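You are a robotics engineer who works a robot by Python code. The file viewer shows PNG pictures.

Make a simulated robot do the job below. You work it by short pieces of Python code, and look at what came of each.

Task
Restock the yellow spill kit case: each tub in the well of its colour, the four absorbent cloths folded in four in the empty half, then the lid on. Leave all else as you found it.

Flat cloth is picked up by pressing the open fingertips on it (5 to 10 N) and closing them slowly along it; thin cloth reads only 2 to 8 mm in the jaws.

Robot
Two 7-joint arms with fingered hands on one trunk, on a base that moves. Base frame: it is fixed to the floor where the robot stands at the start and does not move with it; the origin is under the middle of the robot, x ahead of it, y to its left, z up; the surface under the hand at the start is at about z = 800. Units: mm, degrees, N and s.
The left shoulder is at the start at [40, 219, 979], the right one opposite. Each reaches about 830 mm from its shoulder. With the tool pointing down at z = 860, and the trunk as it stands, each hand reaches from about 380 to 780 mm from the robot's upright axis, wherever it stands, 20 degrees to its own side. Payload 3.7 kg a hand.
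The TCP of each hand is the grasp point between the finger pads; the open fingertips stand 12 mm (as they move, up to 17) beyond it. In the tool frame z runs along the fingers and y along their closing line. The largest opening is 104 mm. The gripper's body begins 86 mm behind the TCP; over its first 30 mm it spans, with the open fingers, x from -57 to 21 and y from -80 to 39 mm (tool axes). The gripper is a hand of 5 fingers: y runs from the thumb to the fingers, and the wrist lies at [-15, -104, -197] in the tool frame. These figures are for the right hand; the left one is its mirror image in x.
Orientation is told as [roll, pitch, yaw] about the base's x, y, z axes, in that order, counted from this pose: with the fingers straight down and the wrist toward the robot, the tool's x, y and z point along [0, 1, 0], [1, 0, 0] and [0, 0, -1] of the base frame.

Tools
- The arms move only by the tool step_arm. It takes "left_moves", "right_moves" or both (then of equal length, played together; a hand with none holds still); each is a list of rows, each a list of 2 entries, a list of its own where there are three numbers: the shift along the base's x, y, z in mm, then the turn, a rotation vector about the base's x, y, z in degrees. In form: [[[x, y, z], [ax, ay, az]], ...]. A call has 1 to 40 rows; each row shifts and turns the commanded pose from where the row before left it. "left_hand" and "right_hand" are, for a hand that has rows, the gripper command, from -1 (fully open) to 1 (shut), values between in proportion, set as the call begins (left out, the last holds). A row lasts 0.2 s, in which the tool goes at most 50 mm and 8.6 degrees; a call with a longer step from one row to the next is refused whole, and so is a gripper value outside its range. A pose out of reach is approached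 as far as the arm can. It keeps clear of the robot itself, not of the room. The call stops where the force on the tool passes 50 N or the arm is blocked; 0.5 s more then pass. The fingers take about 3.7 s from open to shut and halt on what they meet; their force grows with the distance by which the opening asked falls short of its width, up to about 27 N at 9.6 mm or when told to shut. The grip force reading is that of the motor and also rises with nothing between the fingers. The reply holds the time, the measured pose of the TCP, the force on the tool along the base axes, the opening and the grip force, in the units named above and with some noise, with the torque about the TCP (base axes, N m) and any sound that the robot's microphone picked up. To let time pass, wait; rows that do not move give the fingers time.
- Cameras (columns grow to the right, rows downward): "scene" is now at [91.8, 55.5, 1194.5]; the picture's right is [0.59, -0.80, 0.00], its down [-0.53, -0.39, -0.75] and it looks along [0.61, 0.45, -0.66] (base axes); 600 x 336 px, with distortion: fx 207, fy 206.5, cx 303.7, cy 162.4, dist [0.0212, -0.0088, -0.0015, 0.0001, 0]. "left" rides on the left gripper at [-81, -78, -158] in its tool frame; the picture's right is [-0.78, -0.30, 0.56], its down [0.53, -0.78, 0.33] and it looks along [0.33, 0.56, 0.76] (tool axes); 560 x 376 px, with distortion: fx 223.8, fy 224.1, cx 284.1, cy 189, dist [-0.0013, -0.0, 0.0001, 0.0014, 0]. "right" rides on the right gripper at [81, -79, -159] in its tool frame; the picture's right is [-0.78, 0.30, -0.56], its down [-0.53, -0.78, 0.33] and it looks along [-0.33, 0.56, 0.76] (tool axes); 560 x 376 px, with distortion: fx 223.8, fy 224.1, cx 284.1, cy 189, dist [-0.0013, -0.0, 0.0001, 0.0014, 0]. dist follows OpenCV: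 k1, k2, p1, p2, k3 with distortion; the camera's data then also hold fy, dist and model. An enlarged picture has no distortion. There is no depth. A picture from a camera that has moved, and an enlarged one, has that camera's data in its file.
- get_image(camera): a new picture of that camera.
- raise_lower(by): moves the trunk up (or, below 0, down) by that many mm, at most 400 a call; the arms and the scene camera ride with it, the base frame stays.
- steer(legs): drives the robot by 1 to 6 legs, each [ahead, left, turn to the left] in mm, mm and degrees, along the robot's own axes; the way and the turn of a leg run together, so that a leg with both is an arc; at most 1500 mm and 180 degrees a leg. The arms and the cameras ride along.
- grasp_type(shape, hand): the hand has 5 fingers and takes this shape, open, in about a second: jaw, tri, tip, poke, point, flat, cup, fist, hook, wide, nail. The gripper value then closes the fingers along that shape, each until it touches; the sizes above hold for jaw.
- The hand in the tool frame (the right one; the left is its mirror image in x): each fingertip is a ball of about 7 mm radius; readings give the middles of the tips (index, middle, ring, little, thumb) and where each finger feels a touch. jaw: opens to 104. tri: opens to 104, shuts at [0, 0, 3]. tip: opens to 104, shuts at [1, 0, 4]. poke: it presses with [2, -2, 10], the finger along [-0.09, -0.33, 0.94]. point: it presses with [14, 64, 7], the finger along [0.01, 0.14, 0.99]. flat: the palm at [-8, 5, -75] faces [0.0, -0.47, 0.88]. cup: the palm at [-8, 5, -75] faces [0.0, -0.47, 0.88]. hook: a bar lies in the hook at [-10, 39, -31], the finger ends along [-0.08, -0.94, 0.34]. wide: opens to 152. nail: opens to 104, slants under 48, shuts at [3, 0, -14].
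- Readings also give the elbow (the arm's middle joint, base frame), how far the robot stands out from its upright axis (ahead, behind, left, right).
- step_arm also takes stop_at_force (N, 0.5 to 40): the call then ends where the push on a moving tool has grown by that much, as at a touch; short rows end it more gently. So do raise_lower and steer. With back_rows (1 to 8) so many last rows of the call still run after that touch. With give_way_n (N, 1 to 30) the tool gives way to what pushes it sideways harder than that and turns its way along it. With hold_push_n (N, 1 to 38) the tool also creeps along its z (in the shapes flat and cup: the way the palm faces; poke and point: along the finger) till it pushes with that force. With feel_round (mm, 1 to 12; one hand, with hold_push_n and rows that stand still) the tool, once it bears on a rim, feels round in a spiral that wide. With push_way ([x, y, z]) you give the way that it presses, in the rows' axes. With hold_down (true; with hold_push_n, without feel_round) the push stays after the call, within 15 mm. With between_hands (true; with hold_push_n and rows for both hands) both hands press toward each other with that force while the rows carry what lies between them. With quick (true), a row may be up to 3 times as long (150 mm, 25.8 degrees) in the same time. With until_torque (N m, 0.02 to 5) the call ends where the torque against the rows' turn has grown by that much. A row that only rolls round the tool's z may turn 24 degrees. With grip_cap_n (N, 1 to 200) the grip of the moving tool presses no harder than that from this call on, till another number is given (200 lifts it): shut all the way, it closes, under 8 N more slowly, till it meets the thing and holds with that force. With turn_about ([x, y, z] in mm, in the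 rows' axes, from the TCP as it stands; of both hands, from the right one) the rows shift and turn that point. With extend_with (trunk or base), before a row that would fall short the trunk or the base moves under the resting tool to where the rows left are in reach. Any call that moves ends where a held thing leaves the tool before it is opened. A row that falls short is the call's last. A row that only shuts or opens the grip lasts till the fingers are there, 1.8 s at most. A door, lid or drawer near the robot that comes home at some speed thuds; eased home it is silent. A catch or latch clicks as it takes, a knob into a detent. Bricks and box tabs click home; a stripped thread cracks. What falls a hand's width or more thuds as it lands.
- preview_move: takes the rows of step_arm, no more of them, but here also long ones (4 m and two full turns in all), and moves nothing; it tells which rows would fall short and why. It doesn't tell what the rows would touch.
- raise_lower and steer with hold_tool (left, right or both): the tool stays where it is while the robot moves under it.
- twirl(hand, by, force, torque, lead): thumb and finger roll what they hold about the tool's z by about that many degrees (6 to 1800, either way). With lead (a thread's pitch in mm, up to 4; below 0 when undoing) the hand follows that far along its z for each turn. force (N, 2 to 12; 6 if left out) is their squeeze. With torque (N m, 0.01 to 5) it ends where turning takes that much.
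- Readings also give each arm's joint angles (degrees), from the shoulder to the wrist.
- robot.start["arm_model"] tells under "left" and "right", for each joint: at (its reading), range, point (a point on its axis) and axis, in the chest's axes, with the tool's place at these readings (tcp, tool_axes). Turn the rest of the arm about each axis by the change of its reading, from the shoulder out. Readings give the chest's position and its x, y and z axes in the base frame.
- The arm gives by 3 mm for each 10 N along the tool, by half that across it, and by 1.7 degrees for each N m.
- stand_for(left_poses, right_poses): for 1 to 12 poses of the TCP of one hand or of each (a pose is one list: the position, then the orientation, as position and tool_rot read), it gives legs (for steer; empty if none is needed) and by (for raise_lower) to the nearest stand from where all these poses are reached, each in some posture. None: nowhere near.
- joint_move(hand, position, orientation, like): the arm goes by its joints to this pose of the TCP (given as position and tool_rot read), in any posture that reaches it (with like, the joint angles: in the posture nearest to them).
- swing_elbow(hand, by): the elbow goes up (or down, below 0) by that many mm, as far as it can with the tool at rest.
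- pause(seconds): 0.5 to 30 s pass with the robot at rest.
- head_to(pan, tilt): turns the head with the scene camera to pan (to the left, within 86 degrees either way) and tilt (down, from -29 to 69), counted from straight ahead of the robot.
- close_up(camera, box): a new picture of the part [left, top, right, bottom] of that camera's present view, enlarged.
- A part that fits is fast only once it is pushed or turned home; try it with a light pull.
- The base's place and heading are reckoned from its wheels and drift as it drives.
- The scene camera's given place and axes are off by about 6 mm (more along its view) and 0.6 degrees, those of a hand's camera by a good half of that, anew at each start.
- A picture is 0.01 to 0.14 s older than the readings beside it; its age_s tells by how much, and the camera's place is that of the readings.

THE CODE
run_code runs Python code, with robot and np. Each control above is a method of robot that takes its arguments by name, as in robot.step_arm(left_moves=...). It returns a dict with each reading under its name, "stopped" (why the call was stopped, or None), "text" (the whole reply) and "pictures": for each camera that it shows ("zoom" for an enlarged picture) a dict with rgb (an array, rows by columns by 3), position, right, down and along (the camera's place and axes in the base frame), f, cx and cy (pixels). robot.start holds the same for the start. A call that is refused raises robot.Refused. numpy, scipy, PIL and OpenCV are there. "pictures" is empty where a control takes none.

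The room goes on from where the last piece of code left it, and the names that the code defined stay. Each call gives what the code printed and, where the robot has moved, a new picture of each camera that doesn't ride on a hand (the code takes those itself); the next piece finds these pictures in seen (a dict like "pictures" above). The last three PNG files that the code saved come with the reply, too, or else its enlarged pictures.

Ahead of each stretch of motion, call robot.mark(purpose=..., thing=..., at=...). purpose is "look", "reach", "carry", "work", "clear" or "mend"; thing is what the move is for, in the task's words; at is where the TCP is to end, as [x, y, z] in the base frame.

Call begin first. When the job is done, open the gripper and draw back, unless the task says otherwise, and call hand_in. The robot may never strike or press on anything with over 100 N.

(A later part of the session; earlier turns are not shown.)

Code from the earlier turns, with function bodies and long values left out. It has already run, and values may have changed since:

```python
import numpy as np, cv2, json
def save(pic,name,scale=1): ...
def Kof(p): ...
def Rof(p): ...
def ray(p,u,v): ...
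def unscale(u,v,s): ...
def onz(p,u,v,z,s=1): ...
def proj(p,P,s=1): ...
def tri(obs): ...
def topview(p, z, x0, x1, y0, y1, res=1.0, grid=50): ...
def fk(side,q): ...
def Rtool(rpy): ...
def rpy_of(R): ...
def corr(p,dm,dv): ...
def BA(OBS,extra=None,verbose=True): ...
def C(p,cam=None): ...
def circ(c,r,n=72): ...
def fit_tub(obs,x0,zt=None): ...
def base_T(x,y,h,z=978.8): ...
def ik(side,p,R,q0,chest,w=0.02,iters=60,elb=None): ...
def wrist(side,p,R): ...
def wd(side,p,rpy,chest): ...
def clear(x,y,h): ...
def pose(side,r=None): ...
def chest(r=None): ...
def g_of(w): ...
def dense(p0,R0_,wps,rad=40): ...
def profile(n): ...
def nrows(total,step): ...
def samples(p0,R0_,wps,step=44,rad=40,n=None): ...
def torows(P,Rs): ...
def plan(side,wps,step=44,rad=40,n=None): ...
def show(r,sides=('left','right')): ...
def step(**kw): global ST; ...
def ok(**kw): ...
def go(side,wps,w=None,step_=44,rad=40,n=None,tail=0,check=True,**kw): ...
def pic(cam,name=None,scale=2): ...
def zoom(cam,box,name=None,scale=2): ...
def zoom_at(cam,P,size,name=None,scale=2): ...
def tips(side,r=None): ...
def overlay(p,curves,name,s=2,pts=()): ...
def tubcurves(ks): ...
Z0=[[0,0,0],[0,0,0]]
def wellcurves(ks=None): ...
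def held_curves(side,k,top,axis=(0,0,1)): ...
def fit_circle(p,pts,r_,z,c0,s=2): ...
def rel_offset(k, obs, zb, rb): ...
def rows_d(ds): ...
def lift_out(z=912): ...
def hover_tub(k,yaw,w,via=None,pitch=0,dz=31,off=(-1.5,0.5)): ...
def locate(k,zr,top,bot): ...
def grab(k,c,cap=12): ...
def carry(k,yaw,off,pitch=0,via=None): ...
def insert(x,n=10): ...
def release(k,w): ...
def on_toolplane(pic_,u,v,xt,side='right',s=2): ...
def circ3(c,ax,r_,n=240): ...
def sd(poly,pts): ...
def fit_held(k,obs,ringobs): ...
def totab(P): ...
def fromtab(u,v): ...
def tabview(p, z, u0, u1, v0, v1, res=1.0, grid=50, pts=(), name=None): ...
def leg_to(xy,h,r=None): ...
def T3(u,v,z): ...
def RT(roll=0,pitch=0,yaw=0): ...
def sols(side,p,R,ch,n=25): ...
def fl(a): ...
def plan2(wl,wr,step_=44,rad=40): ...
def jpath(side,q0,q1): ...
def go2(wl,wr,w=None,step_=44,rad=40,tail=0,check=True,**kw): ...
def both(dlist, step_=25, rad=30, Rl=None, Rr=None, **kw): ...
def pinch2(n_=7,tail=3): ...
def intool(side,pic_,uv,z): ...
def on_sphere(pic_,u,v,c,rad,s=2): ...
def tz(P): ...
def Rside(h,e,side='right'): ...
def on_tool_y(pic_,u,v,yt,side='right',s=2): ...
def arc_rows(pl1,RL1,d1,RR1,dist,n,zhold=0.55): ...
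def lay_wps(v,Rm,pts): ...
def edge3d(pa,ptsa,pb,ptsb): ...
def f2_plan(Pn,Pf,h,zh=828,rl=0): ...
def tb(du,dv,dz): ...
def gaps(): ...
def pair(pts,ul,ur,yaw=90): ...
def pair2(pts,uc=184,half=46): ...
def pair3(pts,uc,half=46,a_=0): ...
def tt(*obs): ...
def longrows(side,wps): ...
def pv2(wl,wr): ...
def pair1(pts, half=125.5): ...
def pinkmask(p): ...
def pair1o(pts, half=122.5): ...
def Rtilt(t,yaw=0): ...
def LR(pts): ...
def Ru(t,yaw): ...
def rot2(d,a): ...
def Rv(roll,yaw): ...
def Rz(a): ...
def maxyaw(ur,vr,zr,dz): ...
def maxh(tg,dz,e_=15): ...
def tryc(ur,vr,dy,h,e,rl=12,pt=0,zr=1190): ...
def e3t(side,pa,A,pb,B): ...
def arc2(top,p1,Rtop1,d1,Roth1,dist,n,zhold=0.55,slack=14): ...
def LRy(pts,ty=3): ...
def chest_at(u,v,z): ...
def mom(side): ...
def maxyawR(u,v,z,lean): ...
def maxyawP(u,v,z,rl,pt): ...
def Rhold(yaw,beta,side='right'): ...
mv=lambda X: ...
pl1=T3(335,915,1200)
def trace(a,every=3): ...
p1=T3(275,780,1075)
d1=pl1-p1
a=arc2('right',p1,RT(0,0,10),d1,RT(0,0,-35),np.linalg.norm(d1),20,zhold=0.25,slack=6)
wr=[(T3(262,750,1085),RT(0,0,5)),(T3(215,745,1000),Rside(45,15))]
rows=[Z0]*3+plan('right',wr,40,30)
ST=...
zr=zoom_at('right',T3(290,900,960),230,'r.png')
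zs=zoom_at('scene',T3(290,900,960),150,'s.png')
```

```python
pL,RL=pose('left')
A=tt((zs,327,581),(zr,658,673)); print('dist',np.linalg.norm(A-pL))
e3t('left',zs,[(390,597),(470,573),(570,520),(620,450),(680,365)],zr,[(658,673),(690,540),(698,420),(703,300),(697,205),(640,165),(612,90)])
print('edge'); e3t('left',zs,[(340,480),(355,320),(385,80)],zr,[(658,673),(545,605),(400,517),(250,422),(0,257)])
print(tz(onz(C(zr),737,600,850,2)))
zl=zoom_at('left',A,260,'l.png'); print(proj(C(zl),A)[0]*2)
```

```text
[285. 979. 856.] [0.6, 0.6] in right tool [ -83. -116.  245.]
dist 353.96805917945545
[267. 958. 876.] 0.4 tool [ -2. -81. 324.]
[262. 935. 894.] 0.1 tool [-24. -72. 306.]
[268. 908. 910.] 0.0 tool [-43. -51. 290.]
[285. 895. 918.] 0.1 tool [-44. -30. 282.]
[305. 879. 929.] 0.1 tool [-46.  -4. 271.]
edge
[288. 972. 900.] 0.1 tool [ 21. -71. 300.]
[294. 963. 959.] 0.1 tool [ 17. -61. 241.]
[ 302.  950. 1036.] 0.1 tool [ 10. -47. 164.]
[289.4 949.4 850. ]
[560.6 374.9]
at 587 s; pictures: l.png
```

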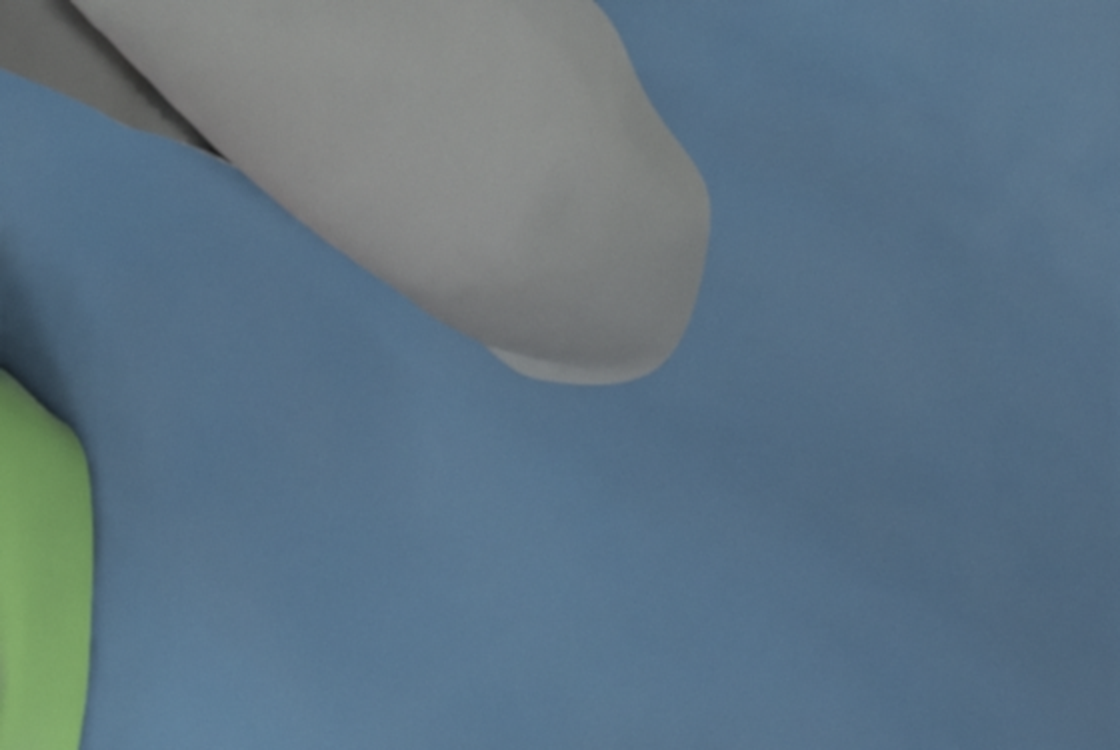

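```python
zs=zoom_at('scene',T3(350,870,990),150,'s.png'); zr=zoom_at('right',T3(350,870,990),200,'r.png'); zl=zoom_at('left',T3(350,870,990),220,'l.png')
```

```text
at 587 s; pictures: s.png, r.png, l.png
```

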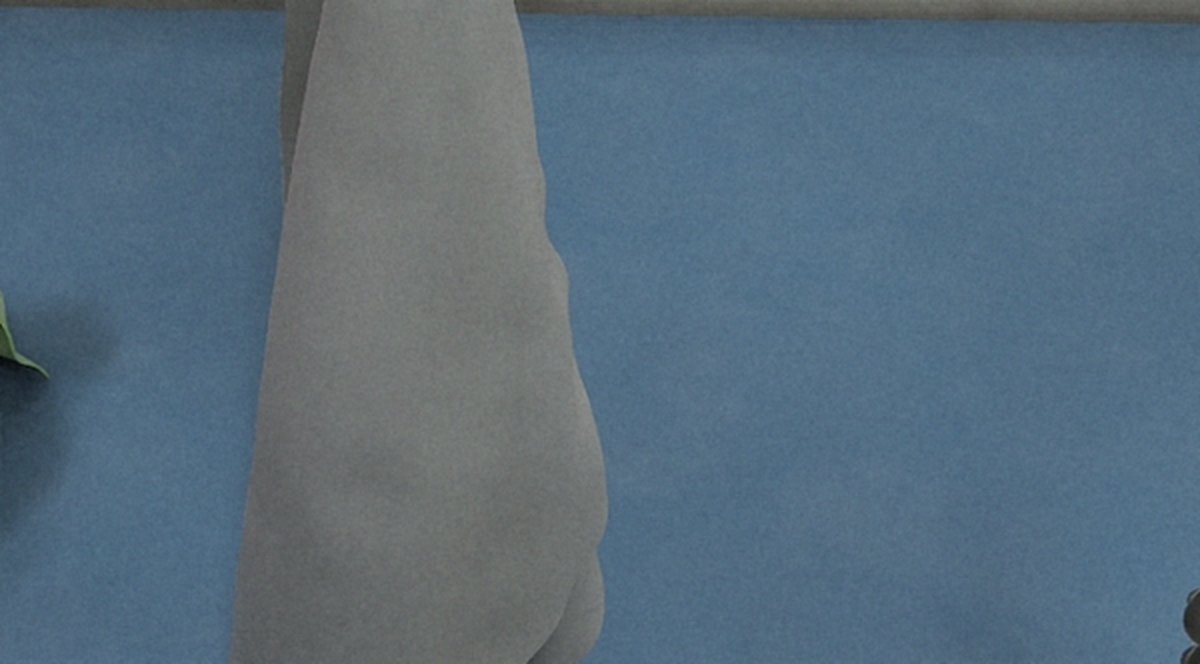

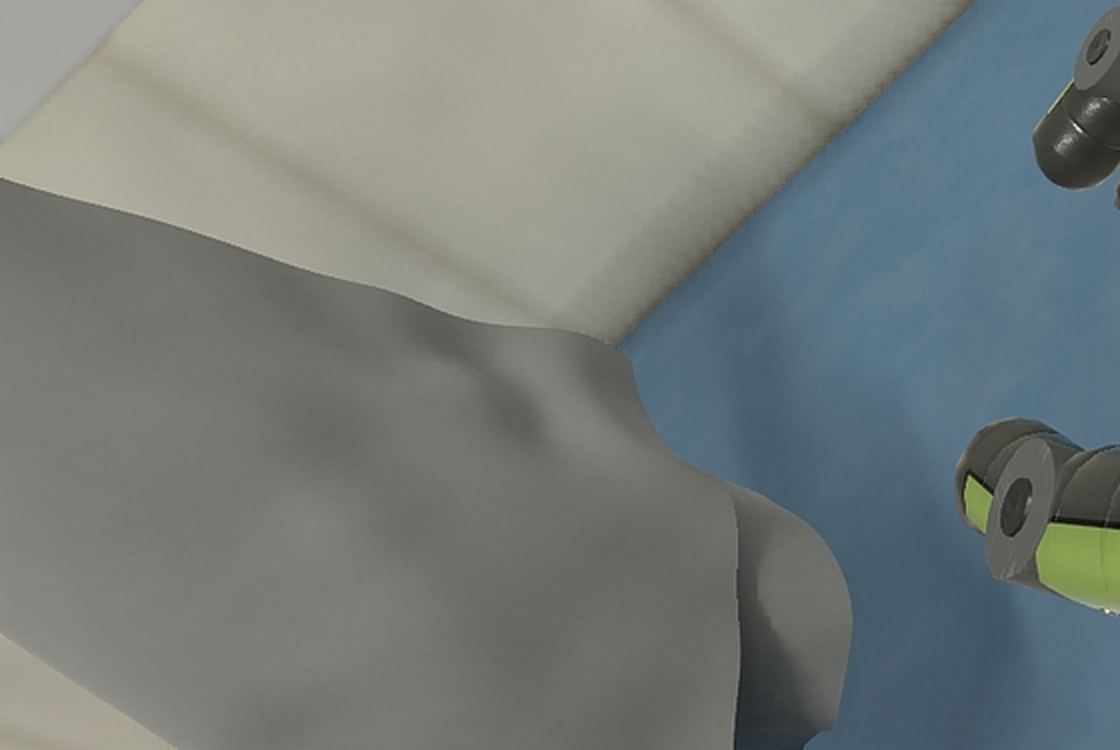

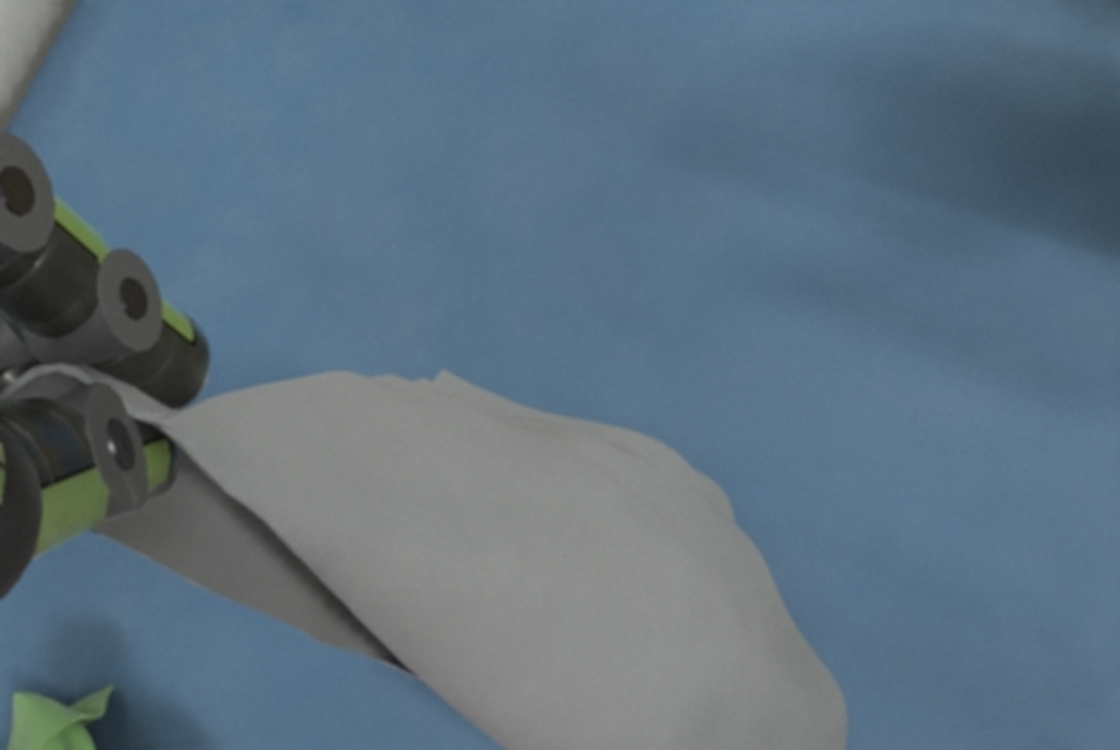

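```python
A=tt((zl,443,372),(zr,631,360)); print('dist',np.linalg.norm(A-pL), proj(C(zs),A)[0]*2)
print('bottom edge'); e3t('left',zr,[(636,390),(650,425),(670,455),(730,487)],zl,[(443,372),(510,402),(580,420),(650,440),(720,490),(765,560)])
print('top edge'); e3t('left',zr,[(580,333),(480,322),(390,290),(200,230),(0,180)],zl,[(443,372),(432,381),(385,375),(340,372),(260,387),(190,407)])
ch=chest(); qL=np.array(ST['left_joint angles'])
for P in [(335,915,1200),(300,930,1200),(270,930,1200)]:
  for b in (0,15,30):
    q=qL.copy(); best=None
    for y in range(-35,-200,-6):
        q,e=ik('left',T3(*P),Rhold(y,b*min(1,(-35-y)/60),'left'),q,ch)
        if e>3: break
        best=(y,q.round())
    print(P,b,best)
```

```text
[394. 882. 958.] [1.1, 1.1] in right tool [ 19.  29. 226.]
dist 251.26990388735393 [555.  306.2]
bottom edge
[384. 882. 956.] 0.0 tool [  1.  59. 244.]
[370. 881. 953.] 0.0 tool [ -8.  48. 247.]
[356. 877. 949.] 0.0 tool [-19.  39. 251.]
[353. 875. 931.] 0.0 tool [-22.  37. 269.]
top edge
[421. 897. 963.] 0.7 tool [ 35.  81. 237.]
[391. 892. 999.] 0.0 tool [ 13.  59. 201.]
[ 390.  897. 1022.] 0.0 tool [ 17.  55. 178.]
[ 370.  896. 1068.] 0.9 tool [  4.  39. 132.]
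[ 351.  896. 1104.] 0.6 tool [-7. 24. 96.]
(335, 915, 1200) 0 (-119, array([ 105.,   -6.,  -62.,    8.,  105., -113.,  -91.]))
(335, 915, 1200) 15 (-143, array([ 104.,    0.,  -74.,   19.,  122., -113., -114.]))
(335, 915, 1200) 30 (-161, array([ 107.,    1., -110.,   18.,  161., -113., -141.]))
(300, 930, 1200) 0 (-137, array([ 109.,    2., -102.,   27.,  146., -113., -101.]))
(300, 930, 1200) 15 (-161, array([ 113.,    3., -118.,   31.,  162., -113., -132.]))
(300, 930, 1200) 30 (-173, array([ 111.,    8., -112.,   34.,  162., -113., -147.]))
(270, 930, 1200) 0 (-149, array([ 112.,    5., -105.,   39.,  149., -113., -106.]))
(270, 930, 1200) 15 (-167, array([ 110.,   10.,  -99.,   44.,  147., -113., -126.]))
(270, 930, 1200) 30 (-179, array([ 110.,   12., -104.,   44.,  156., -113., -146.]))
at 587 s; pictures: none, as the robot has not moved
```

```python
pL0,RL0=pose('left'); A0=A.copy()
newp=T3(300,925,1200); RLn=Rhold(-143,10,'left')
Ap=newp+Rz(-108)@(A0-pL0); print('predicted corner',tz(Ap).round())
Rs=Rside(55,14); P=Ap+np.array([0,0,22])+Rs[:,2]*18
wl=[(T3(318,920,1200),Rhold(-90,4,'left')),(newp,RLn)]; wr=[(P-Rs[:,2]*95,Rs)]
pv2(wl,[wr[0],(P,Rs)])
a=plan2(wl,wr,36,10); print(len(a['left_moves']))
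if ok(**a):
    step(**a); ST=robot.pause(seconds=0.8); gaps()
    zs=zoom_at('scene',Ap+[0,0,20],200,'s.png'); zr=zoom_at('right',Ap,230,'r.png'); zl=zoom_at('left',Ap,260,'l.png')
```

```text
predicted corner [250. 880. 958.]
every row is in reach
left fingertips at the last pose, as now bent (base frame): [[692.0, 816.0, 1195.0], [701.0, 798.0, 1197.0], [705.0, 799.0, 1268.0], [712.0, 790.0, 1276.0], [703.0, 811.0, 1197.0]]
right fingertips at the last pose, as now bent (base frame): [[673.0, 773.0, 983.0], [670.0, 770.0, 966.0], [603.0, 749.0, 965.0], [596.0, 744.0, 956.0], [635.0, 807.0, 975.0]]
19
t 592.0 stopped: None
  left [696.6, 809.6, 1200.2] [9.8, -0.1, -153.9] F [-0.4, 0.1, -0.3] w 0.0 gf 14.1 elb [562.9, 1040.0, 1290.9] q [100.2, 7.7, -67.8, 39.1, 119.3, -113.3, -98.7]
  right [584.3, 721.7, 999.4] [76.0, -0.1, -45.9] F [0.0, 0.3, 0.9] w 36.5 gf 0.1 elb [202.9, 422.9, 1002.0] q [15.2, 44.9, -57.1, 133.8, -32.8, -55.1, 151.6]
   ["left joints allow a turn about the tool's z of: [10.0, -260.0]", "right joints allow a turn about the tool's z of: [110.0, -210.0]"]
{'left': (np.float64(6.6), 14.4, [[-8.7, -0.5, 2.5], [12.5, -0.4, 4.7], [0.5, -7.0, 3.0]]), 'right': (np.float64(50.8), 0.0, [[8.1, 25.2, 3.6], [-9.4, 24.4, 4.1], [0.0, -26.0, 3.0]])}
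at 594 s; pictures: scene, s.png, r.png, l.png
```

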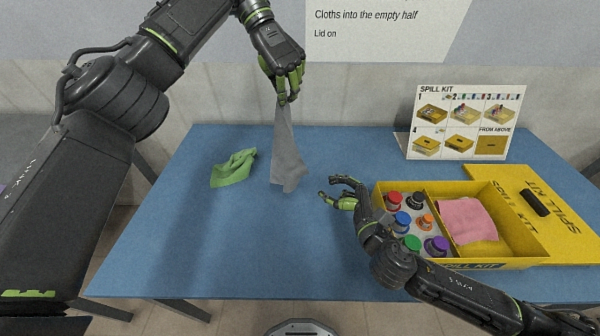

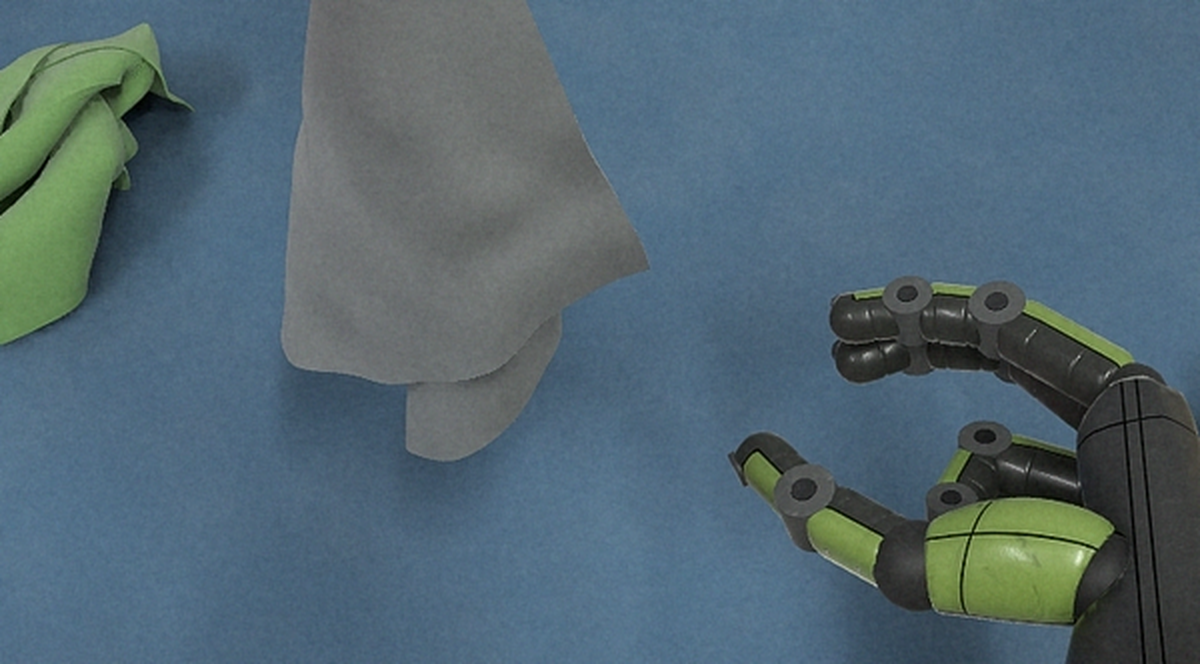

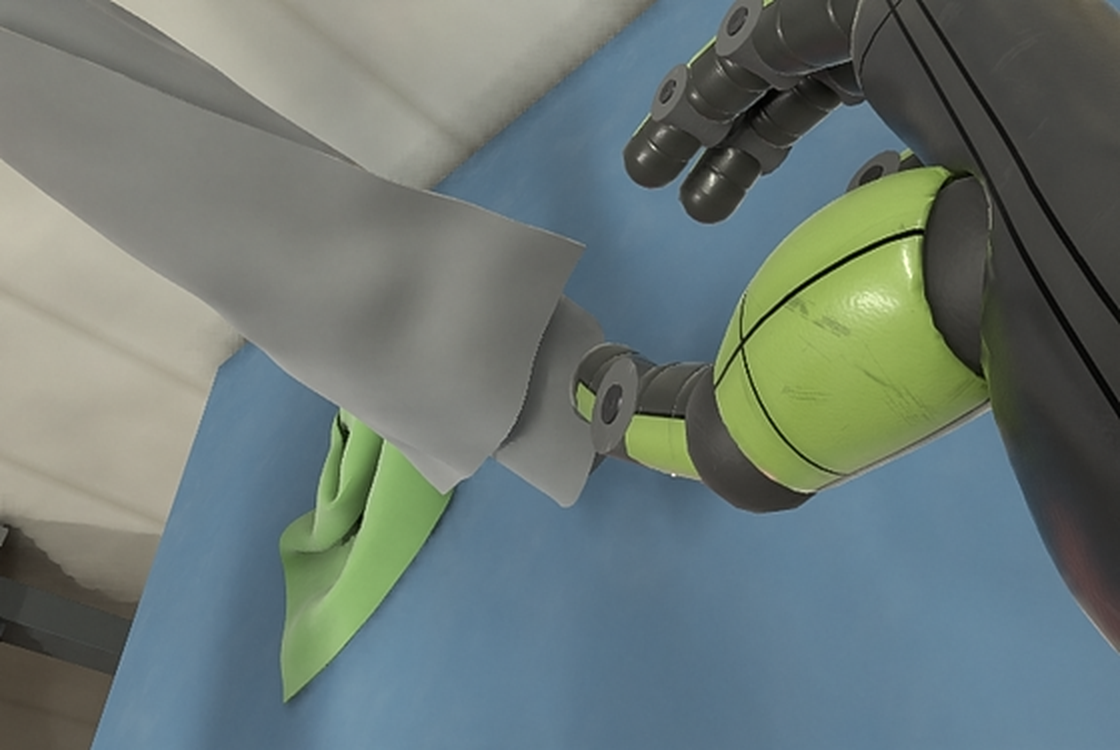

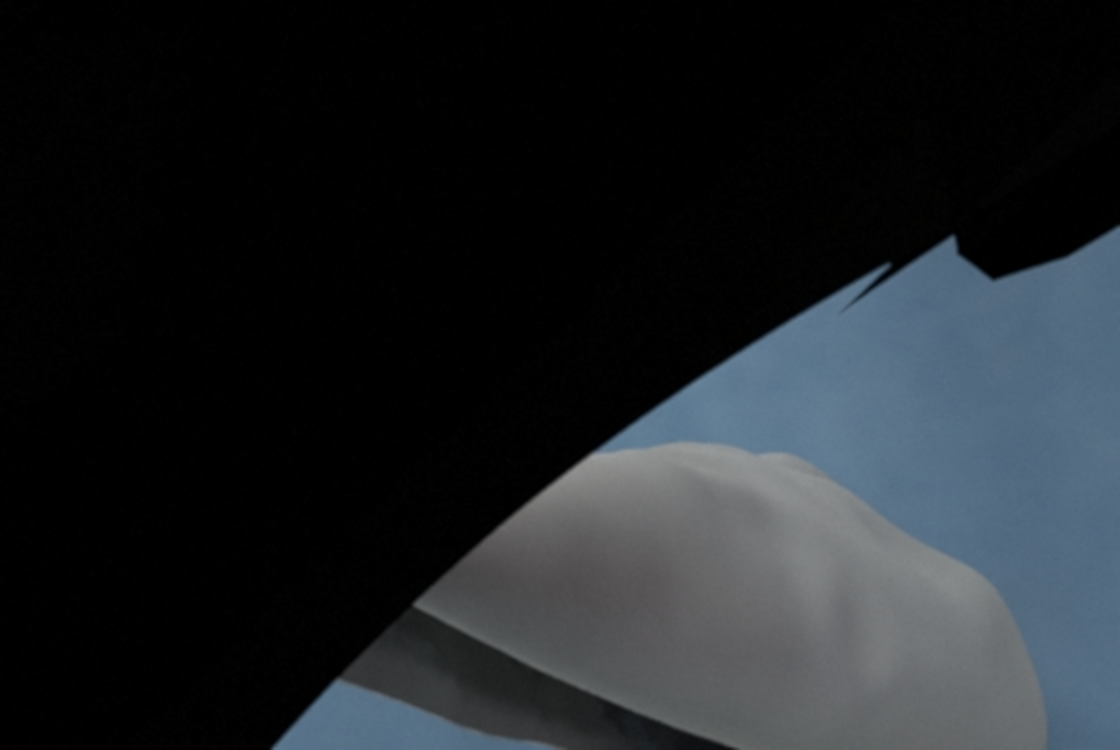

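```python
A=tt((zs,650,268),(zr,586,246))
print('bottom edge'); e3t('right',zs,[(610,283),(565,306),(520,352)],zr,[(586,246),(563,293),(545,332),(530,375),(520,420),(495,455)])
print('top edge'); e3t('right',zs,[(625,215),(595,160),(560,75)],zr,[(586,246),(500,215),(430,192),(360,168),(250,125),(120,72)])
print(tz(pose('right')[0]))
```

```text
[292. 864. 959.] [0.5, 0.5] in right tool [-18.  44.  93.]
bottom edge
[289. 877. 954.] 0.0 tool [-21.  34. 104.]
[284. 891. 949.] 0.0 tool [-24.  21. 113.]
[268. 905. 946.] 0.0 tool [-26.   0. 116.]
top edge
[295. 872. 981.] 0.0 tool [ 5. 41. 96.]
[ 296.  882. 1005.] 0.0 tool [30. 36. 99.]
[ 292.  892. 1045.] 0.0 tool [71. 28. 95.]
[206.6 818.3 999.4]
at 594 s; pictures: none, as the robot has not moved
```

```python
tg=T3(290,890.5,971.5)
for h in (70,78,86):
    Rs=Rside(h,20); P=tg-Rs[:,2]*3.5
    print(h); pv2(None,[(P-Rs[:,2]*55,Rs),(P,Rs)])
    print(ik('right',P,Rs,np.array(ST['right_joint angles']),chest()))
```

```text
70
every row is in reach
right fingertips at the last pose, as now bent (base frame): [[703.0, 768.0, 980.0], [700.0, 763.0, 963.0], [641.0, 726.0, 968.0], [635.0, 718.0, 960.0], [657.0, 790.0, 972.0]]
(array([ 38.1,  37.2, -66.7, 111.8, -10.3, -38.3, 140.7]), np.float64(0.008201169062863873))
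78
every row is in reach
right fingertips at the last pose, as now bent (base frame): [[704.0, 771.0, 980.0], [702.0, 765.0, 963.0], [648.0, 721.0, 968.0], [644.0, 712.0, 960.0], [655.0, 787.0, 972.0]]
(array([ 45.6,  40.9, -73.3, 108.4,  -5.6, -27.1, 141.9]), np.float64(0.012518396044326224))
86
every row is in reach
right fingertips at the last pose, as now bent (base frame): [[705.0, 775.0, 980.0], [703.0, 769.0, 963.0], [656.0, 717.0, 968.0], [653.0, 708.0, 960.0], [654.0, 784.0, 972.0]]
(array([ 55.4,  43. , -83.3, 103.7,  -6.2, -15.3, 148.4]), np.float64(0.01708913014492096))
at 594 s; pictures: scene
```

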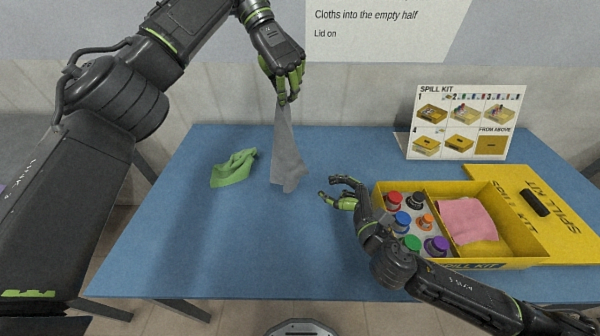

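```python
e3t('right',zr,[(570,302),(590,320),(603,338)],zs,[(557,305),(561,330),(556,355),(535,390),(500,435),(450,460)])
e3t('right',zs,[(406,450),(450,460),(500,435)],zr,[(497,455),(530,480),(568,505),(585,480),(598,450),(606,400),(603,338)])
# the other edge seen by the right camera: points of its ray at several depths
for uv in [(250,102),(360,168)]:
    o,w=ray(C(zr),*unscale(*uv,2))
    print(uv,[tz(o+w*t).round().tolist() for t in (300,320,340,360,380)])
```

```text
[302. 892. 934.] 4.1 tool [-36.  36. 128.]
[309. 894. 920.] 0.4 tool [-48.  40. 136.]
[303. 893. 915.] 0.0 tool [-54.  36. 133.]
[279. 947. 878.] 1.0 tool [-82. -15. 172.]
[259. 929. 900.] 1.0 tool [-67. -21. 141.]
[241. 911. 938.] 0.0 tool [-36. -25. 108.]
(250, 102) [[316.0, 907.0, 1061.0], [333.0, 917.0, 1057.0], [350.0, 927.0, 1054.0], [367.0, 937.0, 1050.0], [383.0, 947.0, 1046.0]]
(360, 168) [[310.0, 899.0, 1025.0], [326.0, 909.0, 1018.0], [343.0, 919.0, 1012.0], [359.0, 928.0, 1006.0], [375.0, 938.0, 1000.0]]
at 594 s; pictures: none, as the robot has not moved
```

```python
zr_old=zr
Rs=Rside(86,20); tg=T3(287,890.5,971.5); P=tg-Rs[:,2]*3.5
robot.mark(purpose='reach',thing='first corner of the grey cloth',at=P.round().tolist())
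go('right',[(P-Rs[:,2]*62,Rs)],w=28,step_=25,tail=2)
zs=zoom_at('scene',tg,150,'s.png'); zr=zoom_at('right',tg,200,'r.png')
```

```text
t 596.6 stopped: None
  right [660.6, 718.8, 993.5] [70.2, 0.1, -14.7] F [-0.3, 0.3, 0.5] w 25.9 gf 0.0 elb [291.9, 374.0, 1110.9] q [54.3, 53.4, -79.3, 108.3, 8.0, -9.3, 135.8]
   ["right joints allow a turn about the tool's z of: [180.0, -360.0]"]
at 597 s; pictures: scene, s.png, r.png
```

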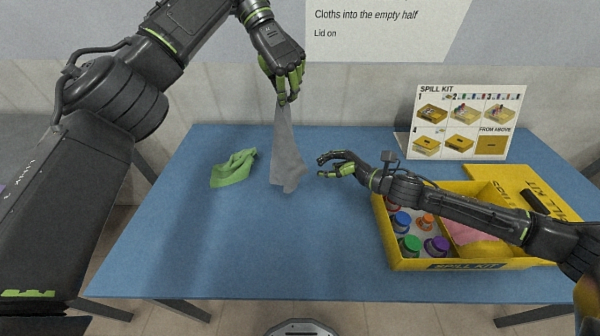

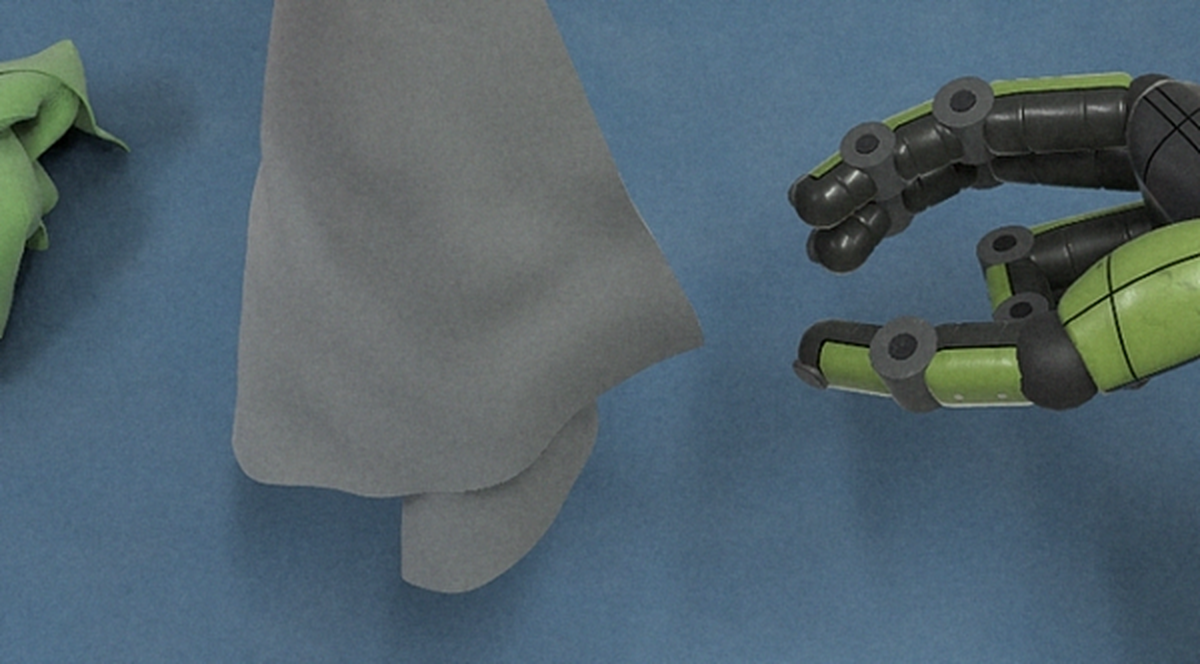

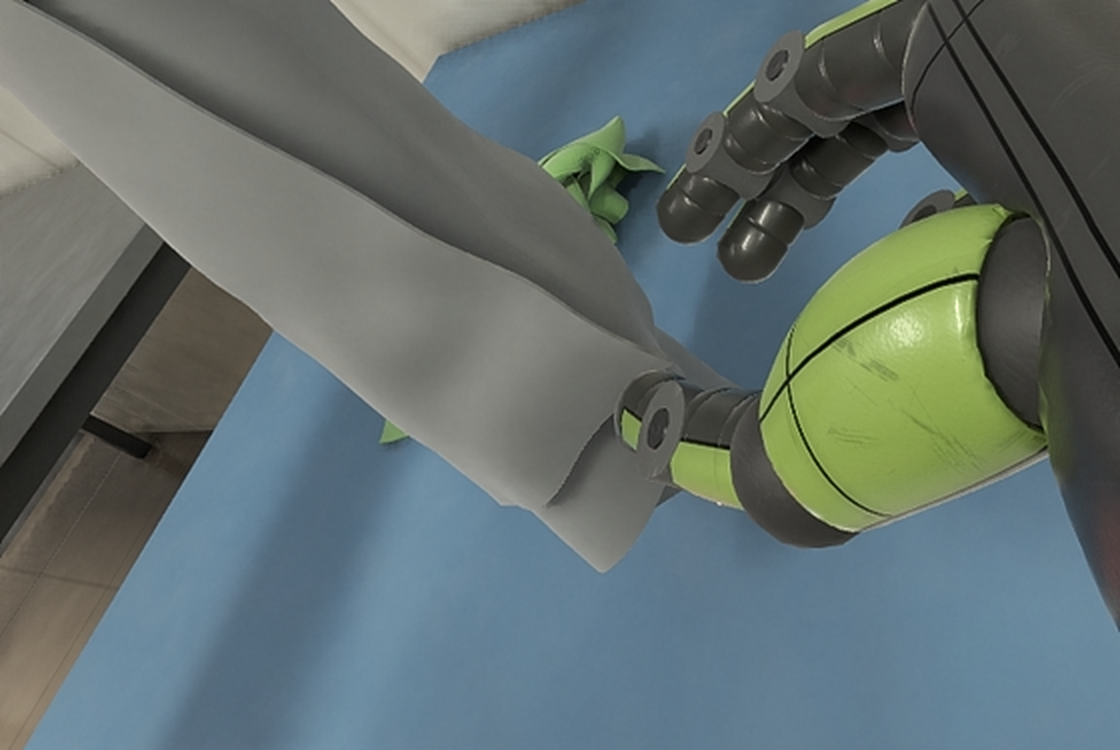

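```python
top=[(690,378),(600,328),(520,277),(410,225),(300,162),(130,65)]
print('top edge by scene'); e3t('right',zs,[(703,345),(670,275),(630,200),(590,100)],zr,top)
print('top edge by old right'); e3t('right',zr_old,[(586,246),(500,215),(430,192),(360,168)],zr,top)
print('bottom'); e3t('right',zs,[(650,367),(597,399),(545,450)],zr,[(680,374),(640,395),(605,422),(580,460),(550,502)])
back=[(330,0),(420,80),(470,130),(540,165),(620,260),(655,325),(740,388)]
print('back'); e3t('right',zr_old,[(250,102),(360,168),(570,302),(600,335)],zr,back)
```

```text
top edge by scene
[293. 864. 959.] 0.0 tool [-21.   9.  44.]
[294. 873. 985.] 0.1 tool [ 7.  9. 44.]
[ 295.  883. 1011.] 0.0 tool [35.  9. 45.]
[ 293.  893. 1046.] 0.1 tool [71.  6. 42.]
top edge by old right
[293. 864. 960.] 0.0 tool [-20.   9.  44.]
[294. 874. 989.] 0.0 tool [11.  9. 44.]
[ 295.  883. 1009.] 0.1 tool [33.  9. 45.]
[ 293.  889. 1031.] 0.1 tool [56.  7. 44.]
bottom
[292. 878. 952.] 0.0 tool [-23.   7.  60.]
[281. 891. 952.] 0.0 tool [-18.  -5.  71.]
[269. 904. 946.] 0.0 tool [-20. -18.  85.]
back
[ 353.  929. 1053.] 0.0 tool [91. 64. 77.]
[ 347.  921. 1011.] 0.1 tool [49. 59. 84.]
[327. 903. 919.] 0.1 tool [-44.  40.  97.]
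[334. 911. 891.] 0.0 tool [-68.  46. 114.]
at 597 s; pictures: none, as the robot has not moved
```

```python
p,R=pose('right')
go('right',[(p+R@np.array([0,7,30]),R),(p+R@np.array([0.5,5,62]),R)],step_=16,rad=15,tail=1)
tg=pose('right')[0]
zr0=zoom_at('right',tg,130,'r0.png')
step(right_moves=[Z0]*2,right_hand=1,grip_cap_n=12); gaps()
zs=zoom_at('scene',tg,130,'s.png'); zr=zoom_at('right',tg,130,'r.png')
```

```text
t 598.2 stopped: None
  right [680.3, 774.1, 972.8] [70.2, 0.1, -14.7] F [0.2, 0.2, 0.4] w 25.9 gf 0.0 elb [326.0, 410.9, 1078.0] q [51.5, 42.7, -78.1, 103.4, 2.7, -14.4, 137.0]
   ["right joints allow a turn about the tool's z of: [180.0, -360.0]"]
t 600.7 stopped: None
  right [680.2, 773.8, 973.1] [70.2, 0.1, -14.7] F [-0.1, -0.2, 0.7] w 0.0 gf 12.1 elb [326.1, 410.0, 1079.0] q [51.5, 42.8, -78.1, 103.5, 2.7, -14.4, 137.0]
   ["right joints allow a turn about the tool's z of: [180.0, -360.0]"]
{'left': (np.float64(6.6), 14.2, [[-8.7, -0.5, 2.5], [12.5, -0.4, 4.7], [0.5, -7.0, 3.0]]), 'right': (np.float64(10.4), 12.1, [[9.7, 3.3, 4.9], [-8.4, 5.0, 5.5], [-0.7, -6.2, 5.4]])}
at 602 s; pictures: scene, r0.png, s.png, r.png
```

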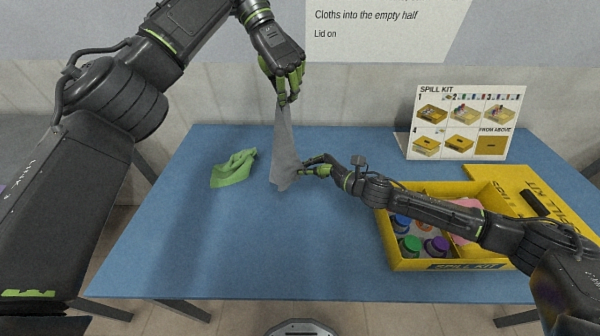

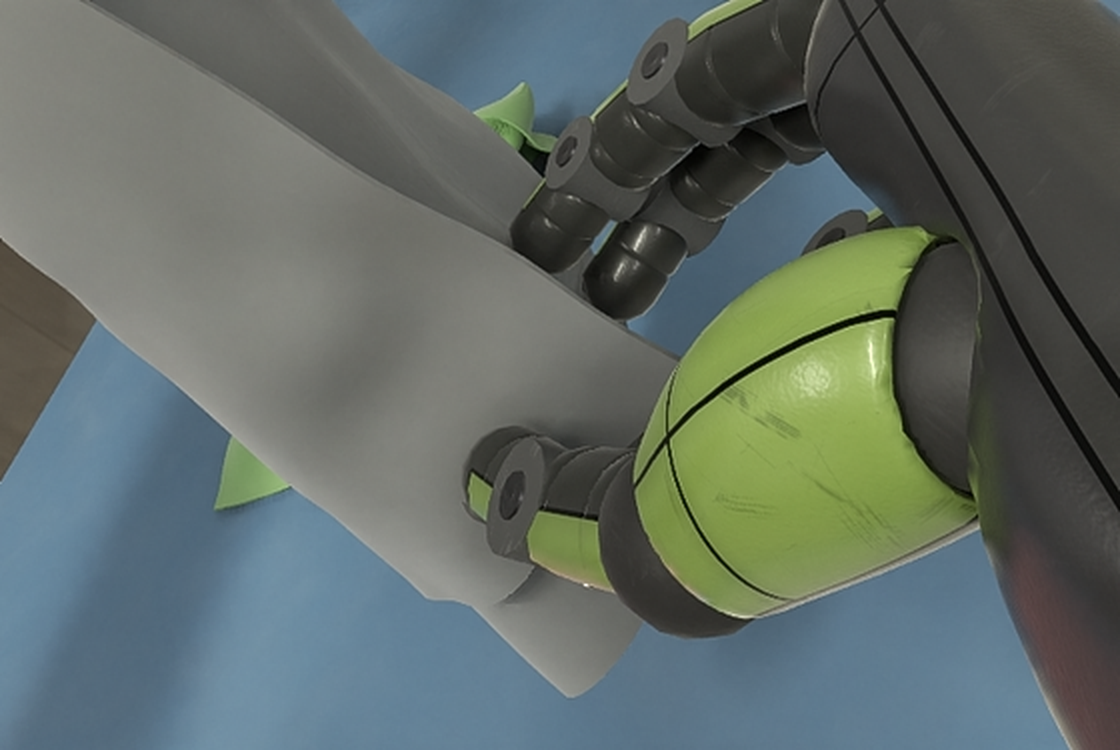

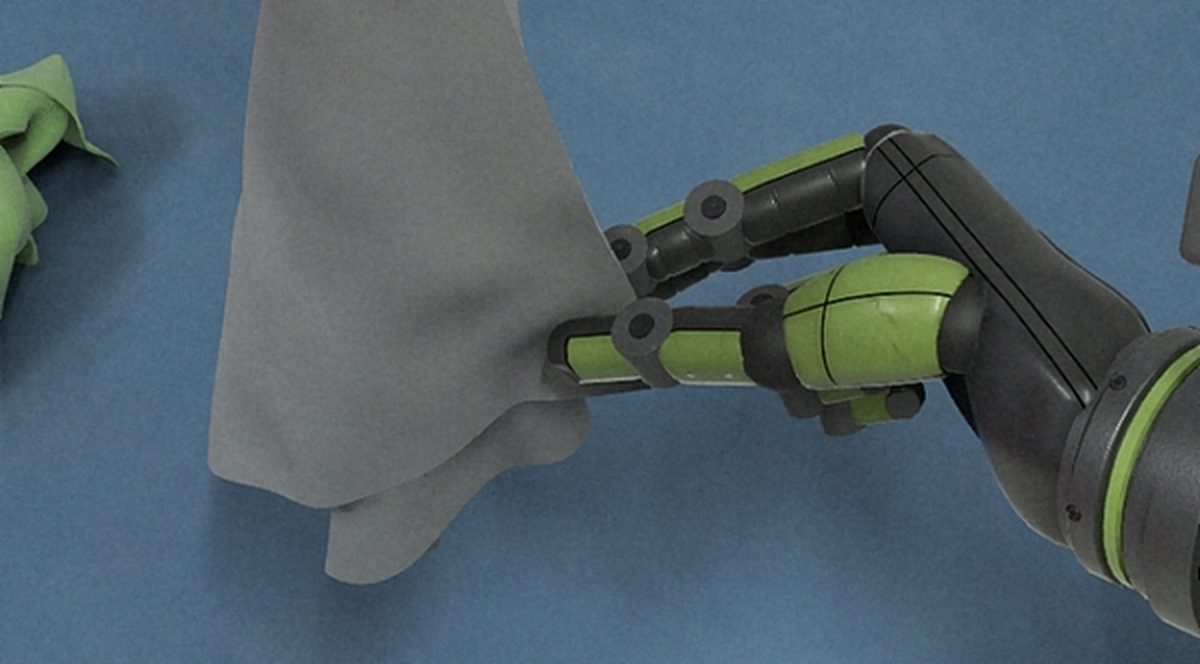

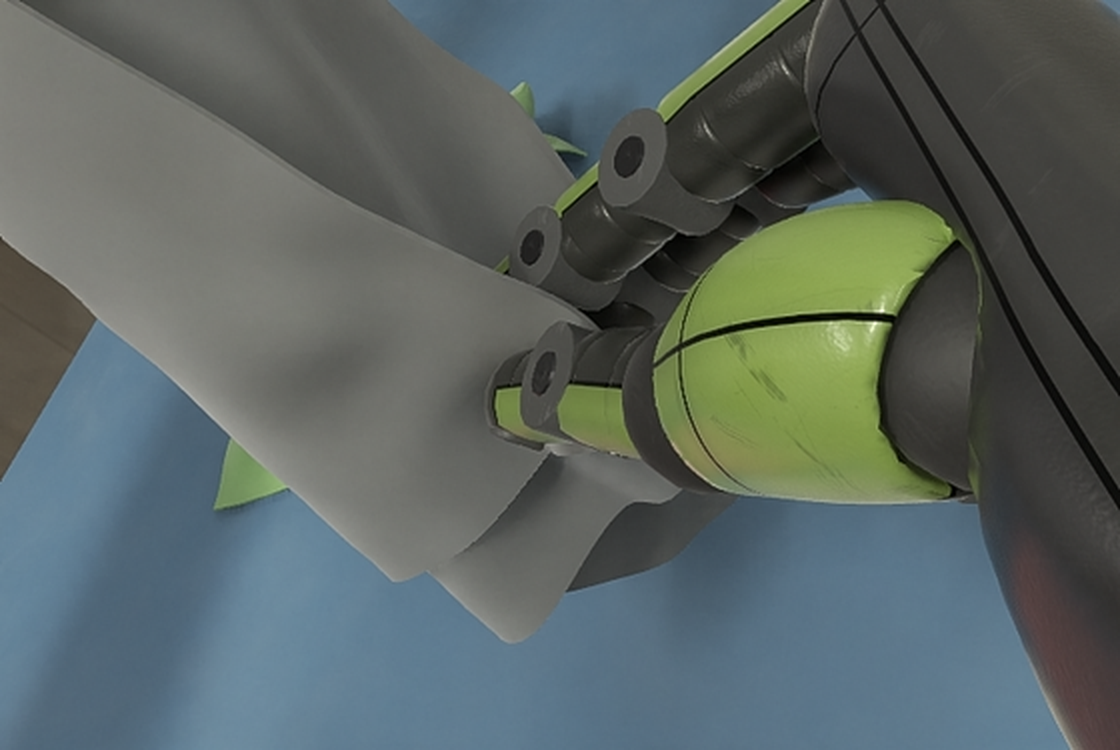

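```python
S=99; VC=880
robot.mark(purpose='work',thing='grey absorbent cloth',at=T3(100+S,VC+119,1105).round().tolist())
a=arc2('left',T3(100+S,VC+118,1105),Rtilt(0,-3),-tb(0,1,0),Rtilt(0,3),236,24)
trace(a)
if ok(**a):
    step(**a); ST=robot.pause(seconds=0.6); gaps()
    zs=zoom_at('scene',T3(100+S,VC,980),330,'s.png'); pl=pic('left','l.png'); prr=pic('right','r.png')
```

```text
0 L [ 299.  927. 1200.] R [289. 883. 974.] d 230 min 207
3 L [ 286.  936. 1195.] R [277. 854. 983.] d 228 min 209
6 L [ 272.  946. 1190.] R [264. 826. 998.] d 226 min 211
9 L [ 259.  955. 1185.] R [ 252.  803. 1019.] d 225 min 208
12 L [ 245.  965. 1180.] R [ 240.  784. 1045.] d 226 min 209
15 L [ 232.  974. 1163.] R [ 228.  770. 1064.] d 228 min 213
18 L [ 218.  984. 1134.] R [ 216.  762. 1073.] d 231 min 160
21 L [ 205.  994. 1110.] R [ 204.  760. 1091.] d 234 min 104
23 L [ 199.  998. 1105.] R [ 199.  762. 1105.] d 236 min 82
max step [(np.float64(11.5), np.float64(6.2)), (np.float64(11.5), np.float64(3.1))]
t 607.8 stopped: None
  left [610.0, 899.5, 1104.4] [0.1, -0.2, -13.9] F [-0.1, 0.4, -0.2] w 0.0 gf 13.7 elb [523.9, 1232.0, 1286.0] q [103.7, 43.8, -88.5, 129.3, 67.6, -87.5, 82.8]
  right [567.1, 667.7, 1105.1] [-0.1, 0.0, -7.6] F [-0.5, 0.3, -0.1] w 0.0 gf 11.6 elb [328.0, 417.9, 1387.1] q [131.2, 40.5, -119.2, 129.4, 74.8, -65.9, 88.6]
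   ["left joints allow a turn about the tool's z of: [230.0, -130.0]", "right joints allow a turn about the tool's z of: [130.0, -230.0]"]
{'left': (np.float64(6.0), 14.2, [[-10.4, 1.7, 3.5], [10.7, -1.8, 3.4], [-0.4, -6.0, 3.1]]), 'right': (np.float64(10.4), 11.8, [[9.7, 3.3, 4.9], [-8.4, 5.0, 5.5], [-0.7, -6.2, 5.4]])}
Traceback (most recent call last):
  File "code234", line 7, in <module>
    zs=zoom_at('scene',T3(100+S,VC,980),330,'s.png'); pl=pic('left','l.png'); prr=pic('right','r.png')
  File "code16", line 22, in zoom_at
    uv=proj(C(p),P)[0]; d=np.linalg.norm(np.array(P)-p['position'])
            ~^^^
  File "code11", line 4, in C
    return corr(p,MC[cam],VC.get(p.get('view'),np.zeros(6)))
                          ^^^^^^
AttributeError: 'int' object has no attribute 'get'
at 609 s; pictures: scene
```

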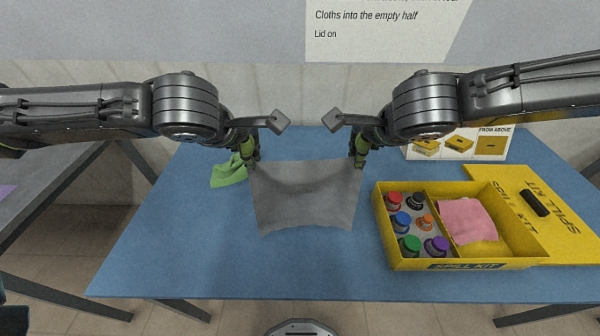

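```python
VC={}; VMID=880; SH=99
zs=zoom_at('scene',T3(100+SH,VMID,980),330,'s.png'); pl=pic('left','l.png'); prr=pic('right','r.png')
```

```text
at 609 s; pictures: s.png, l.png, r.png
```

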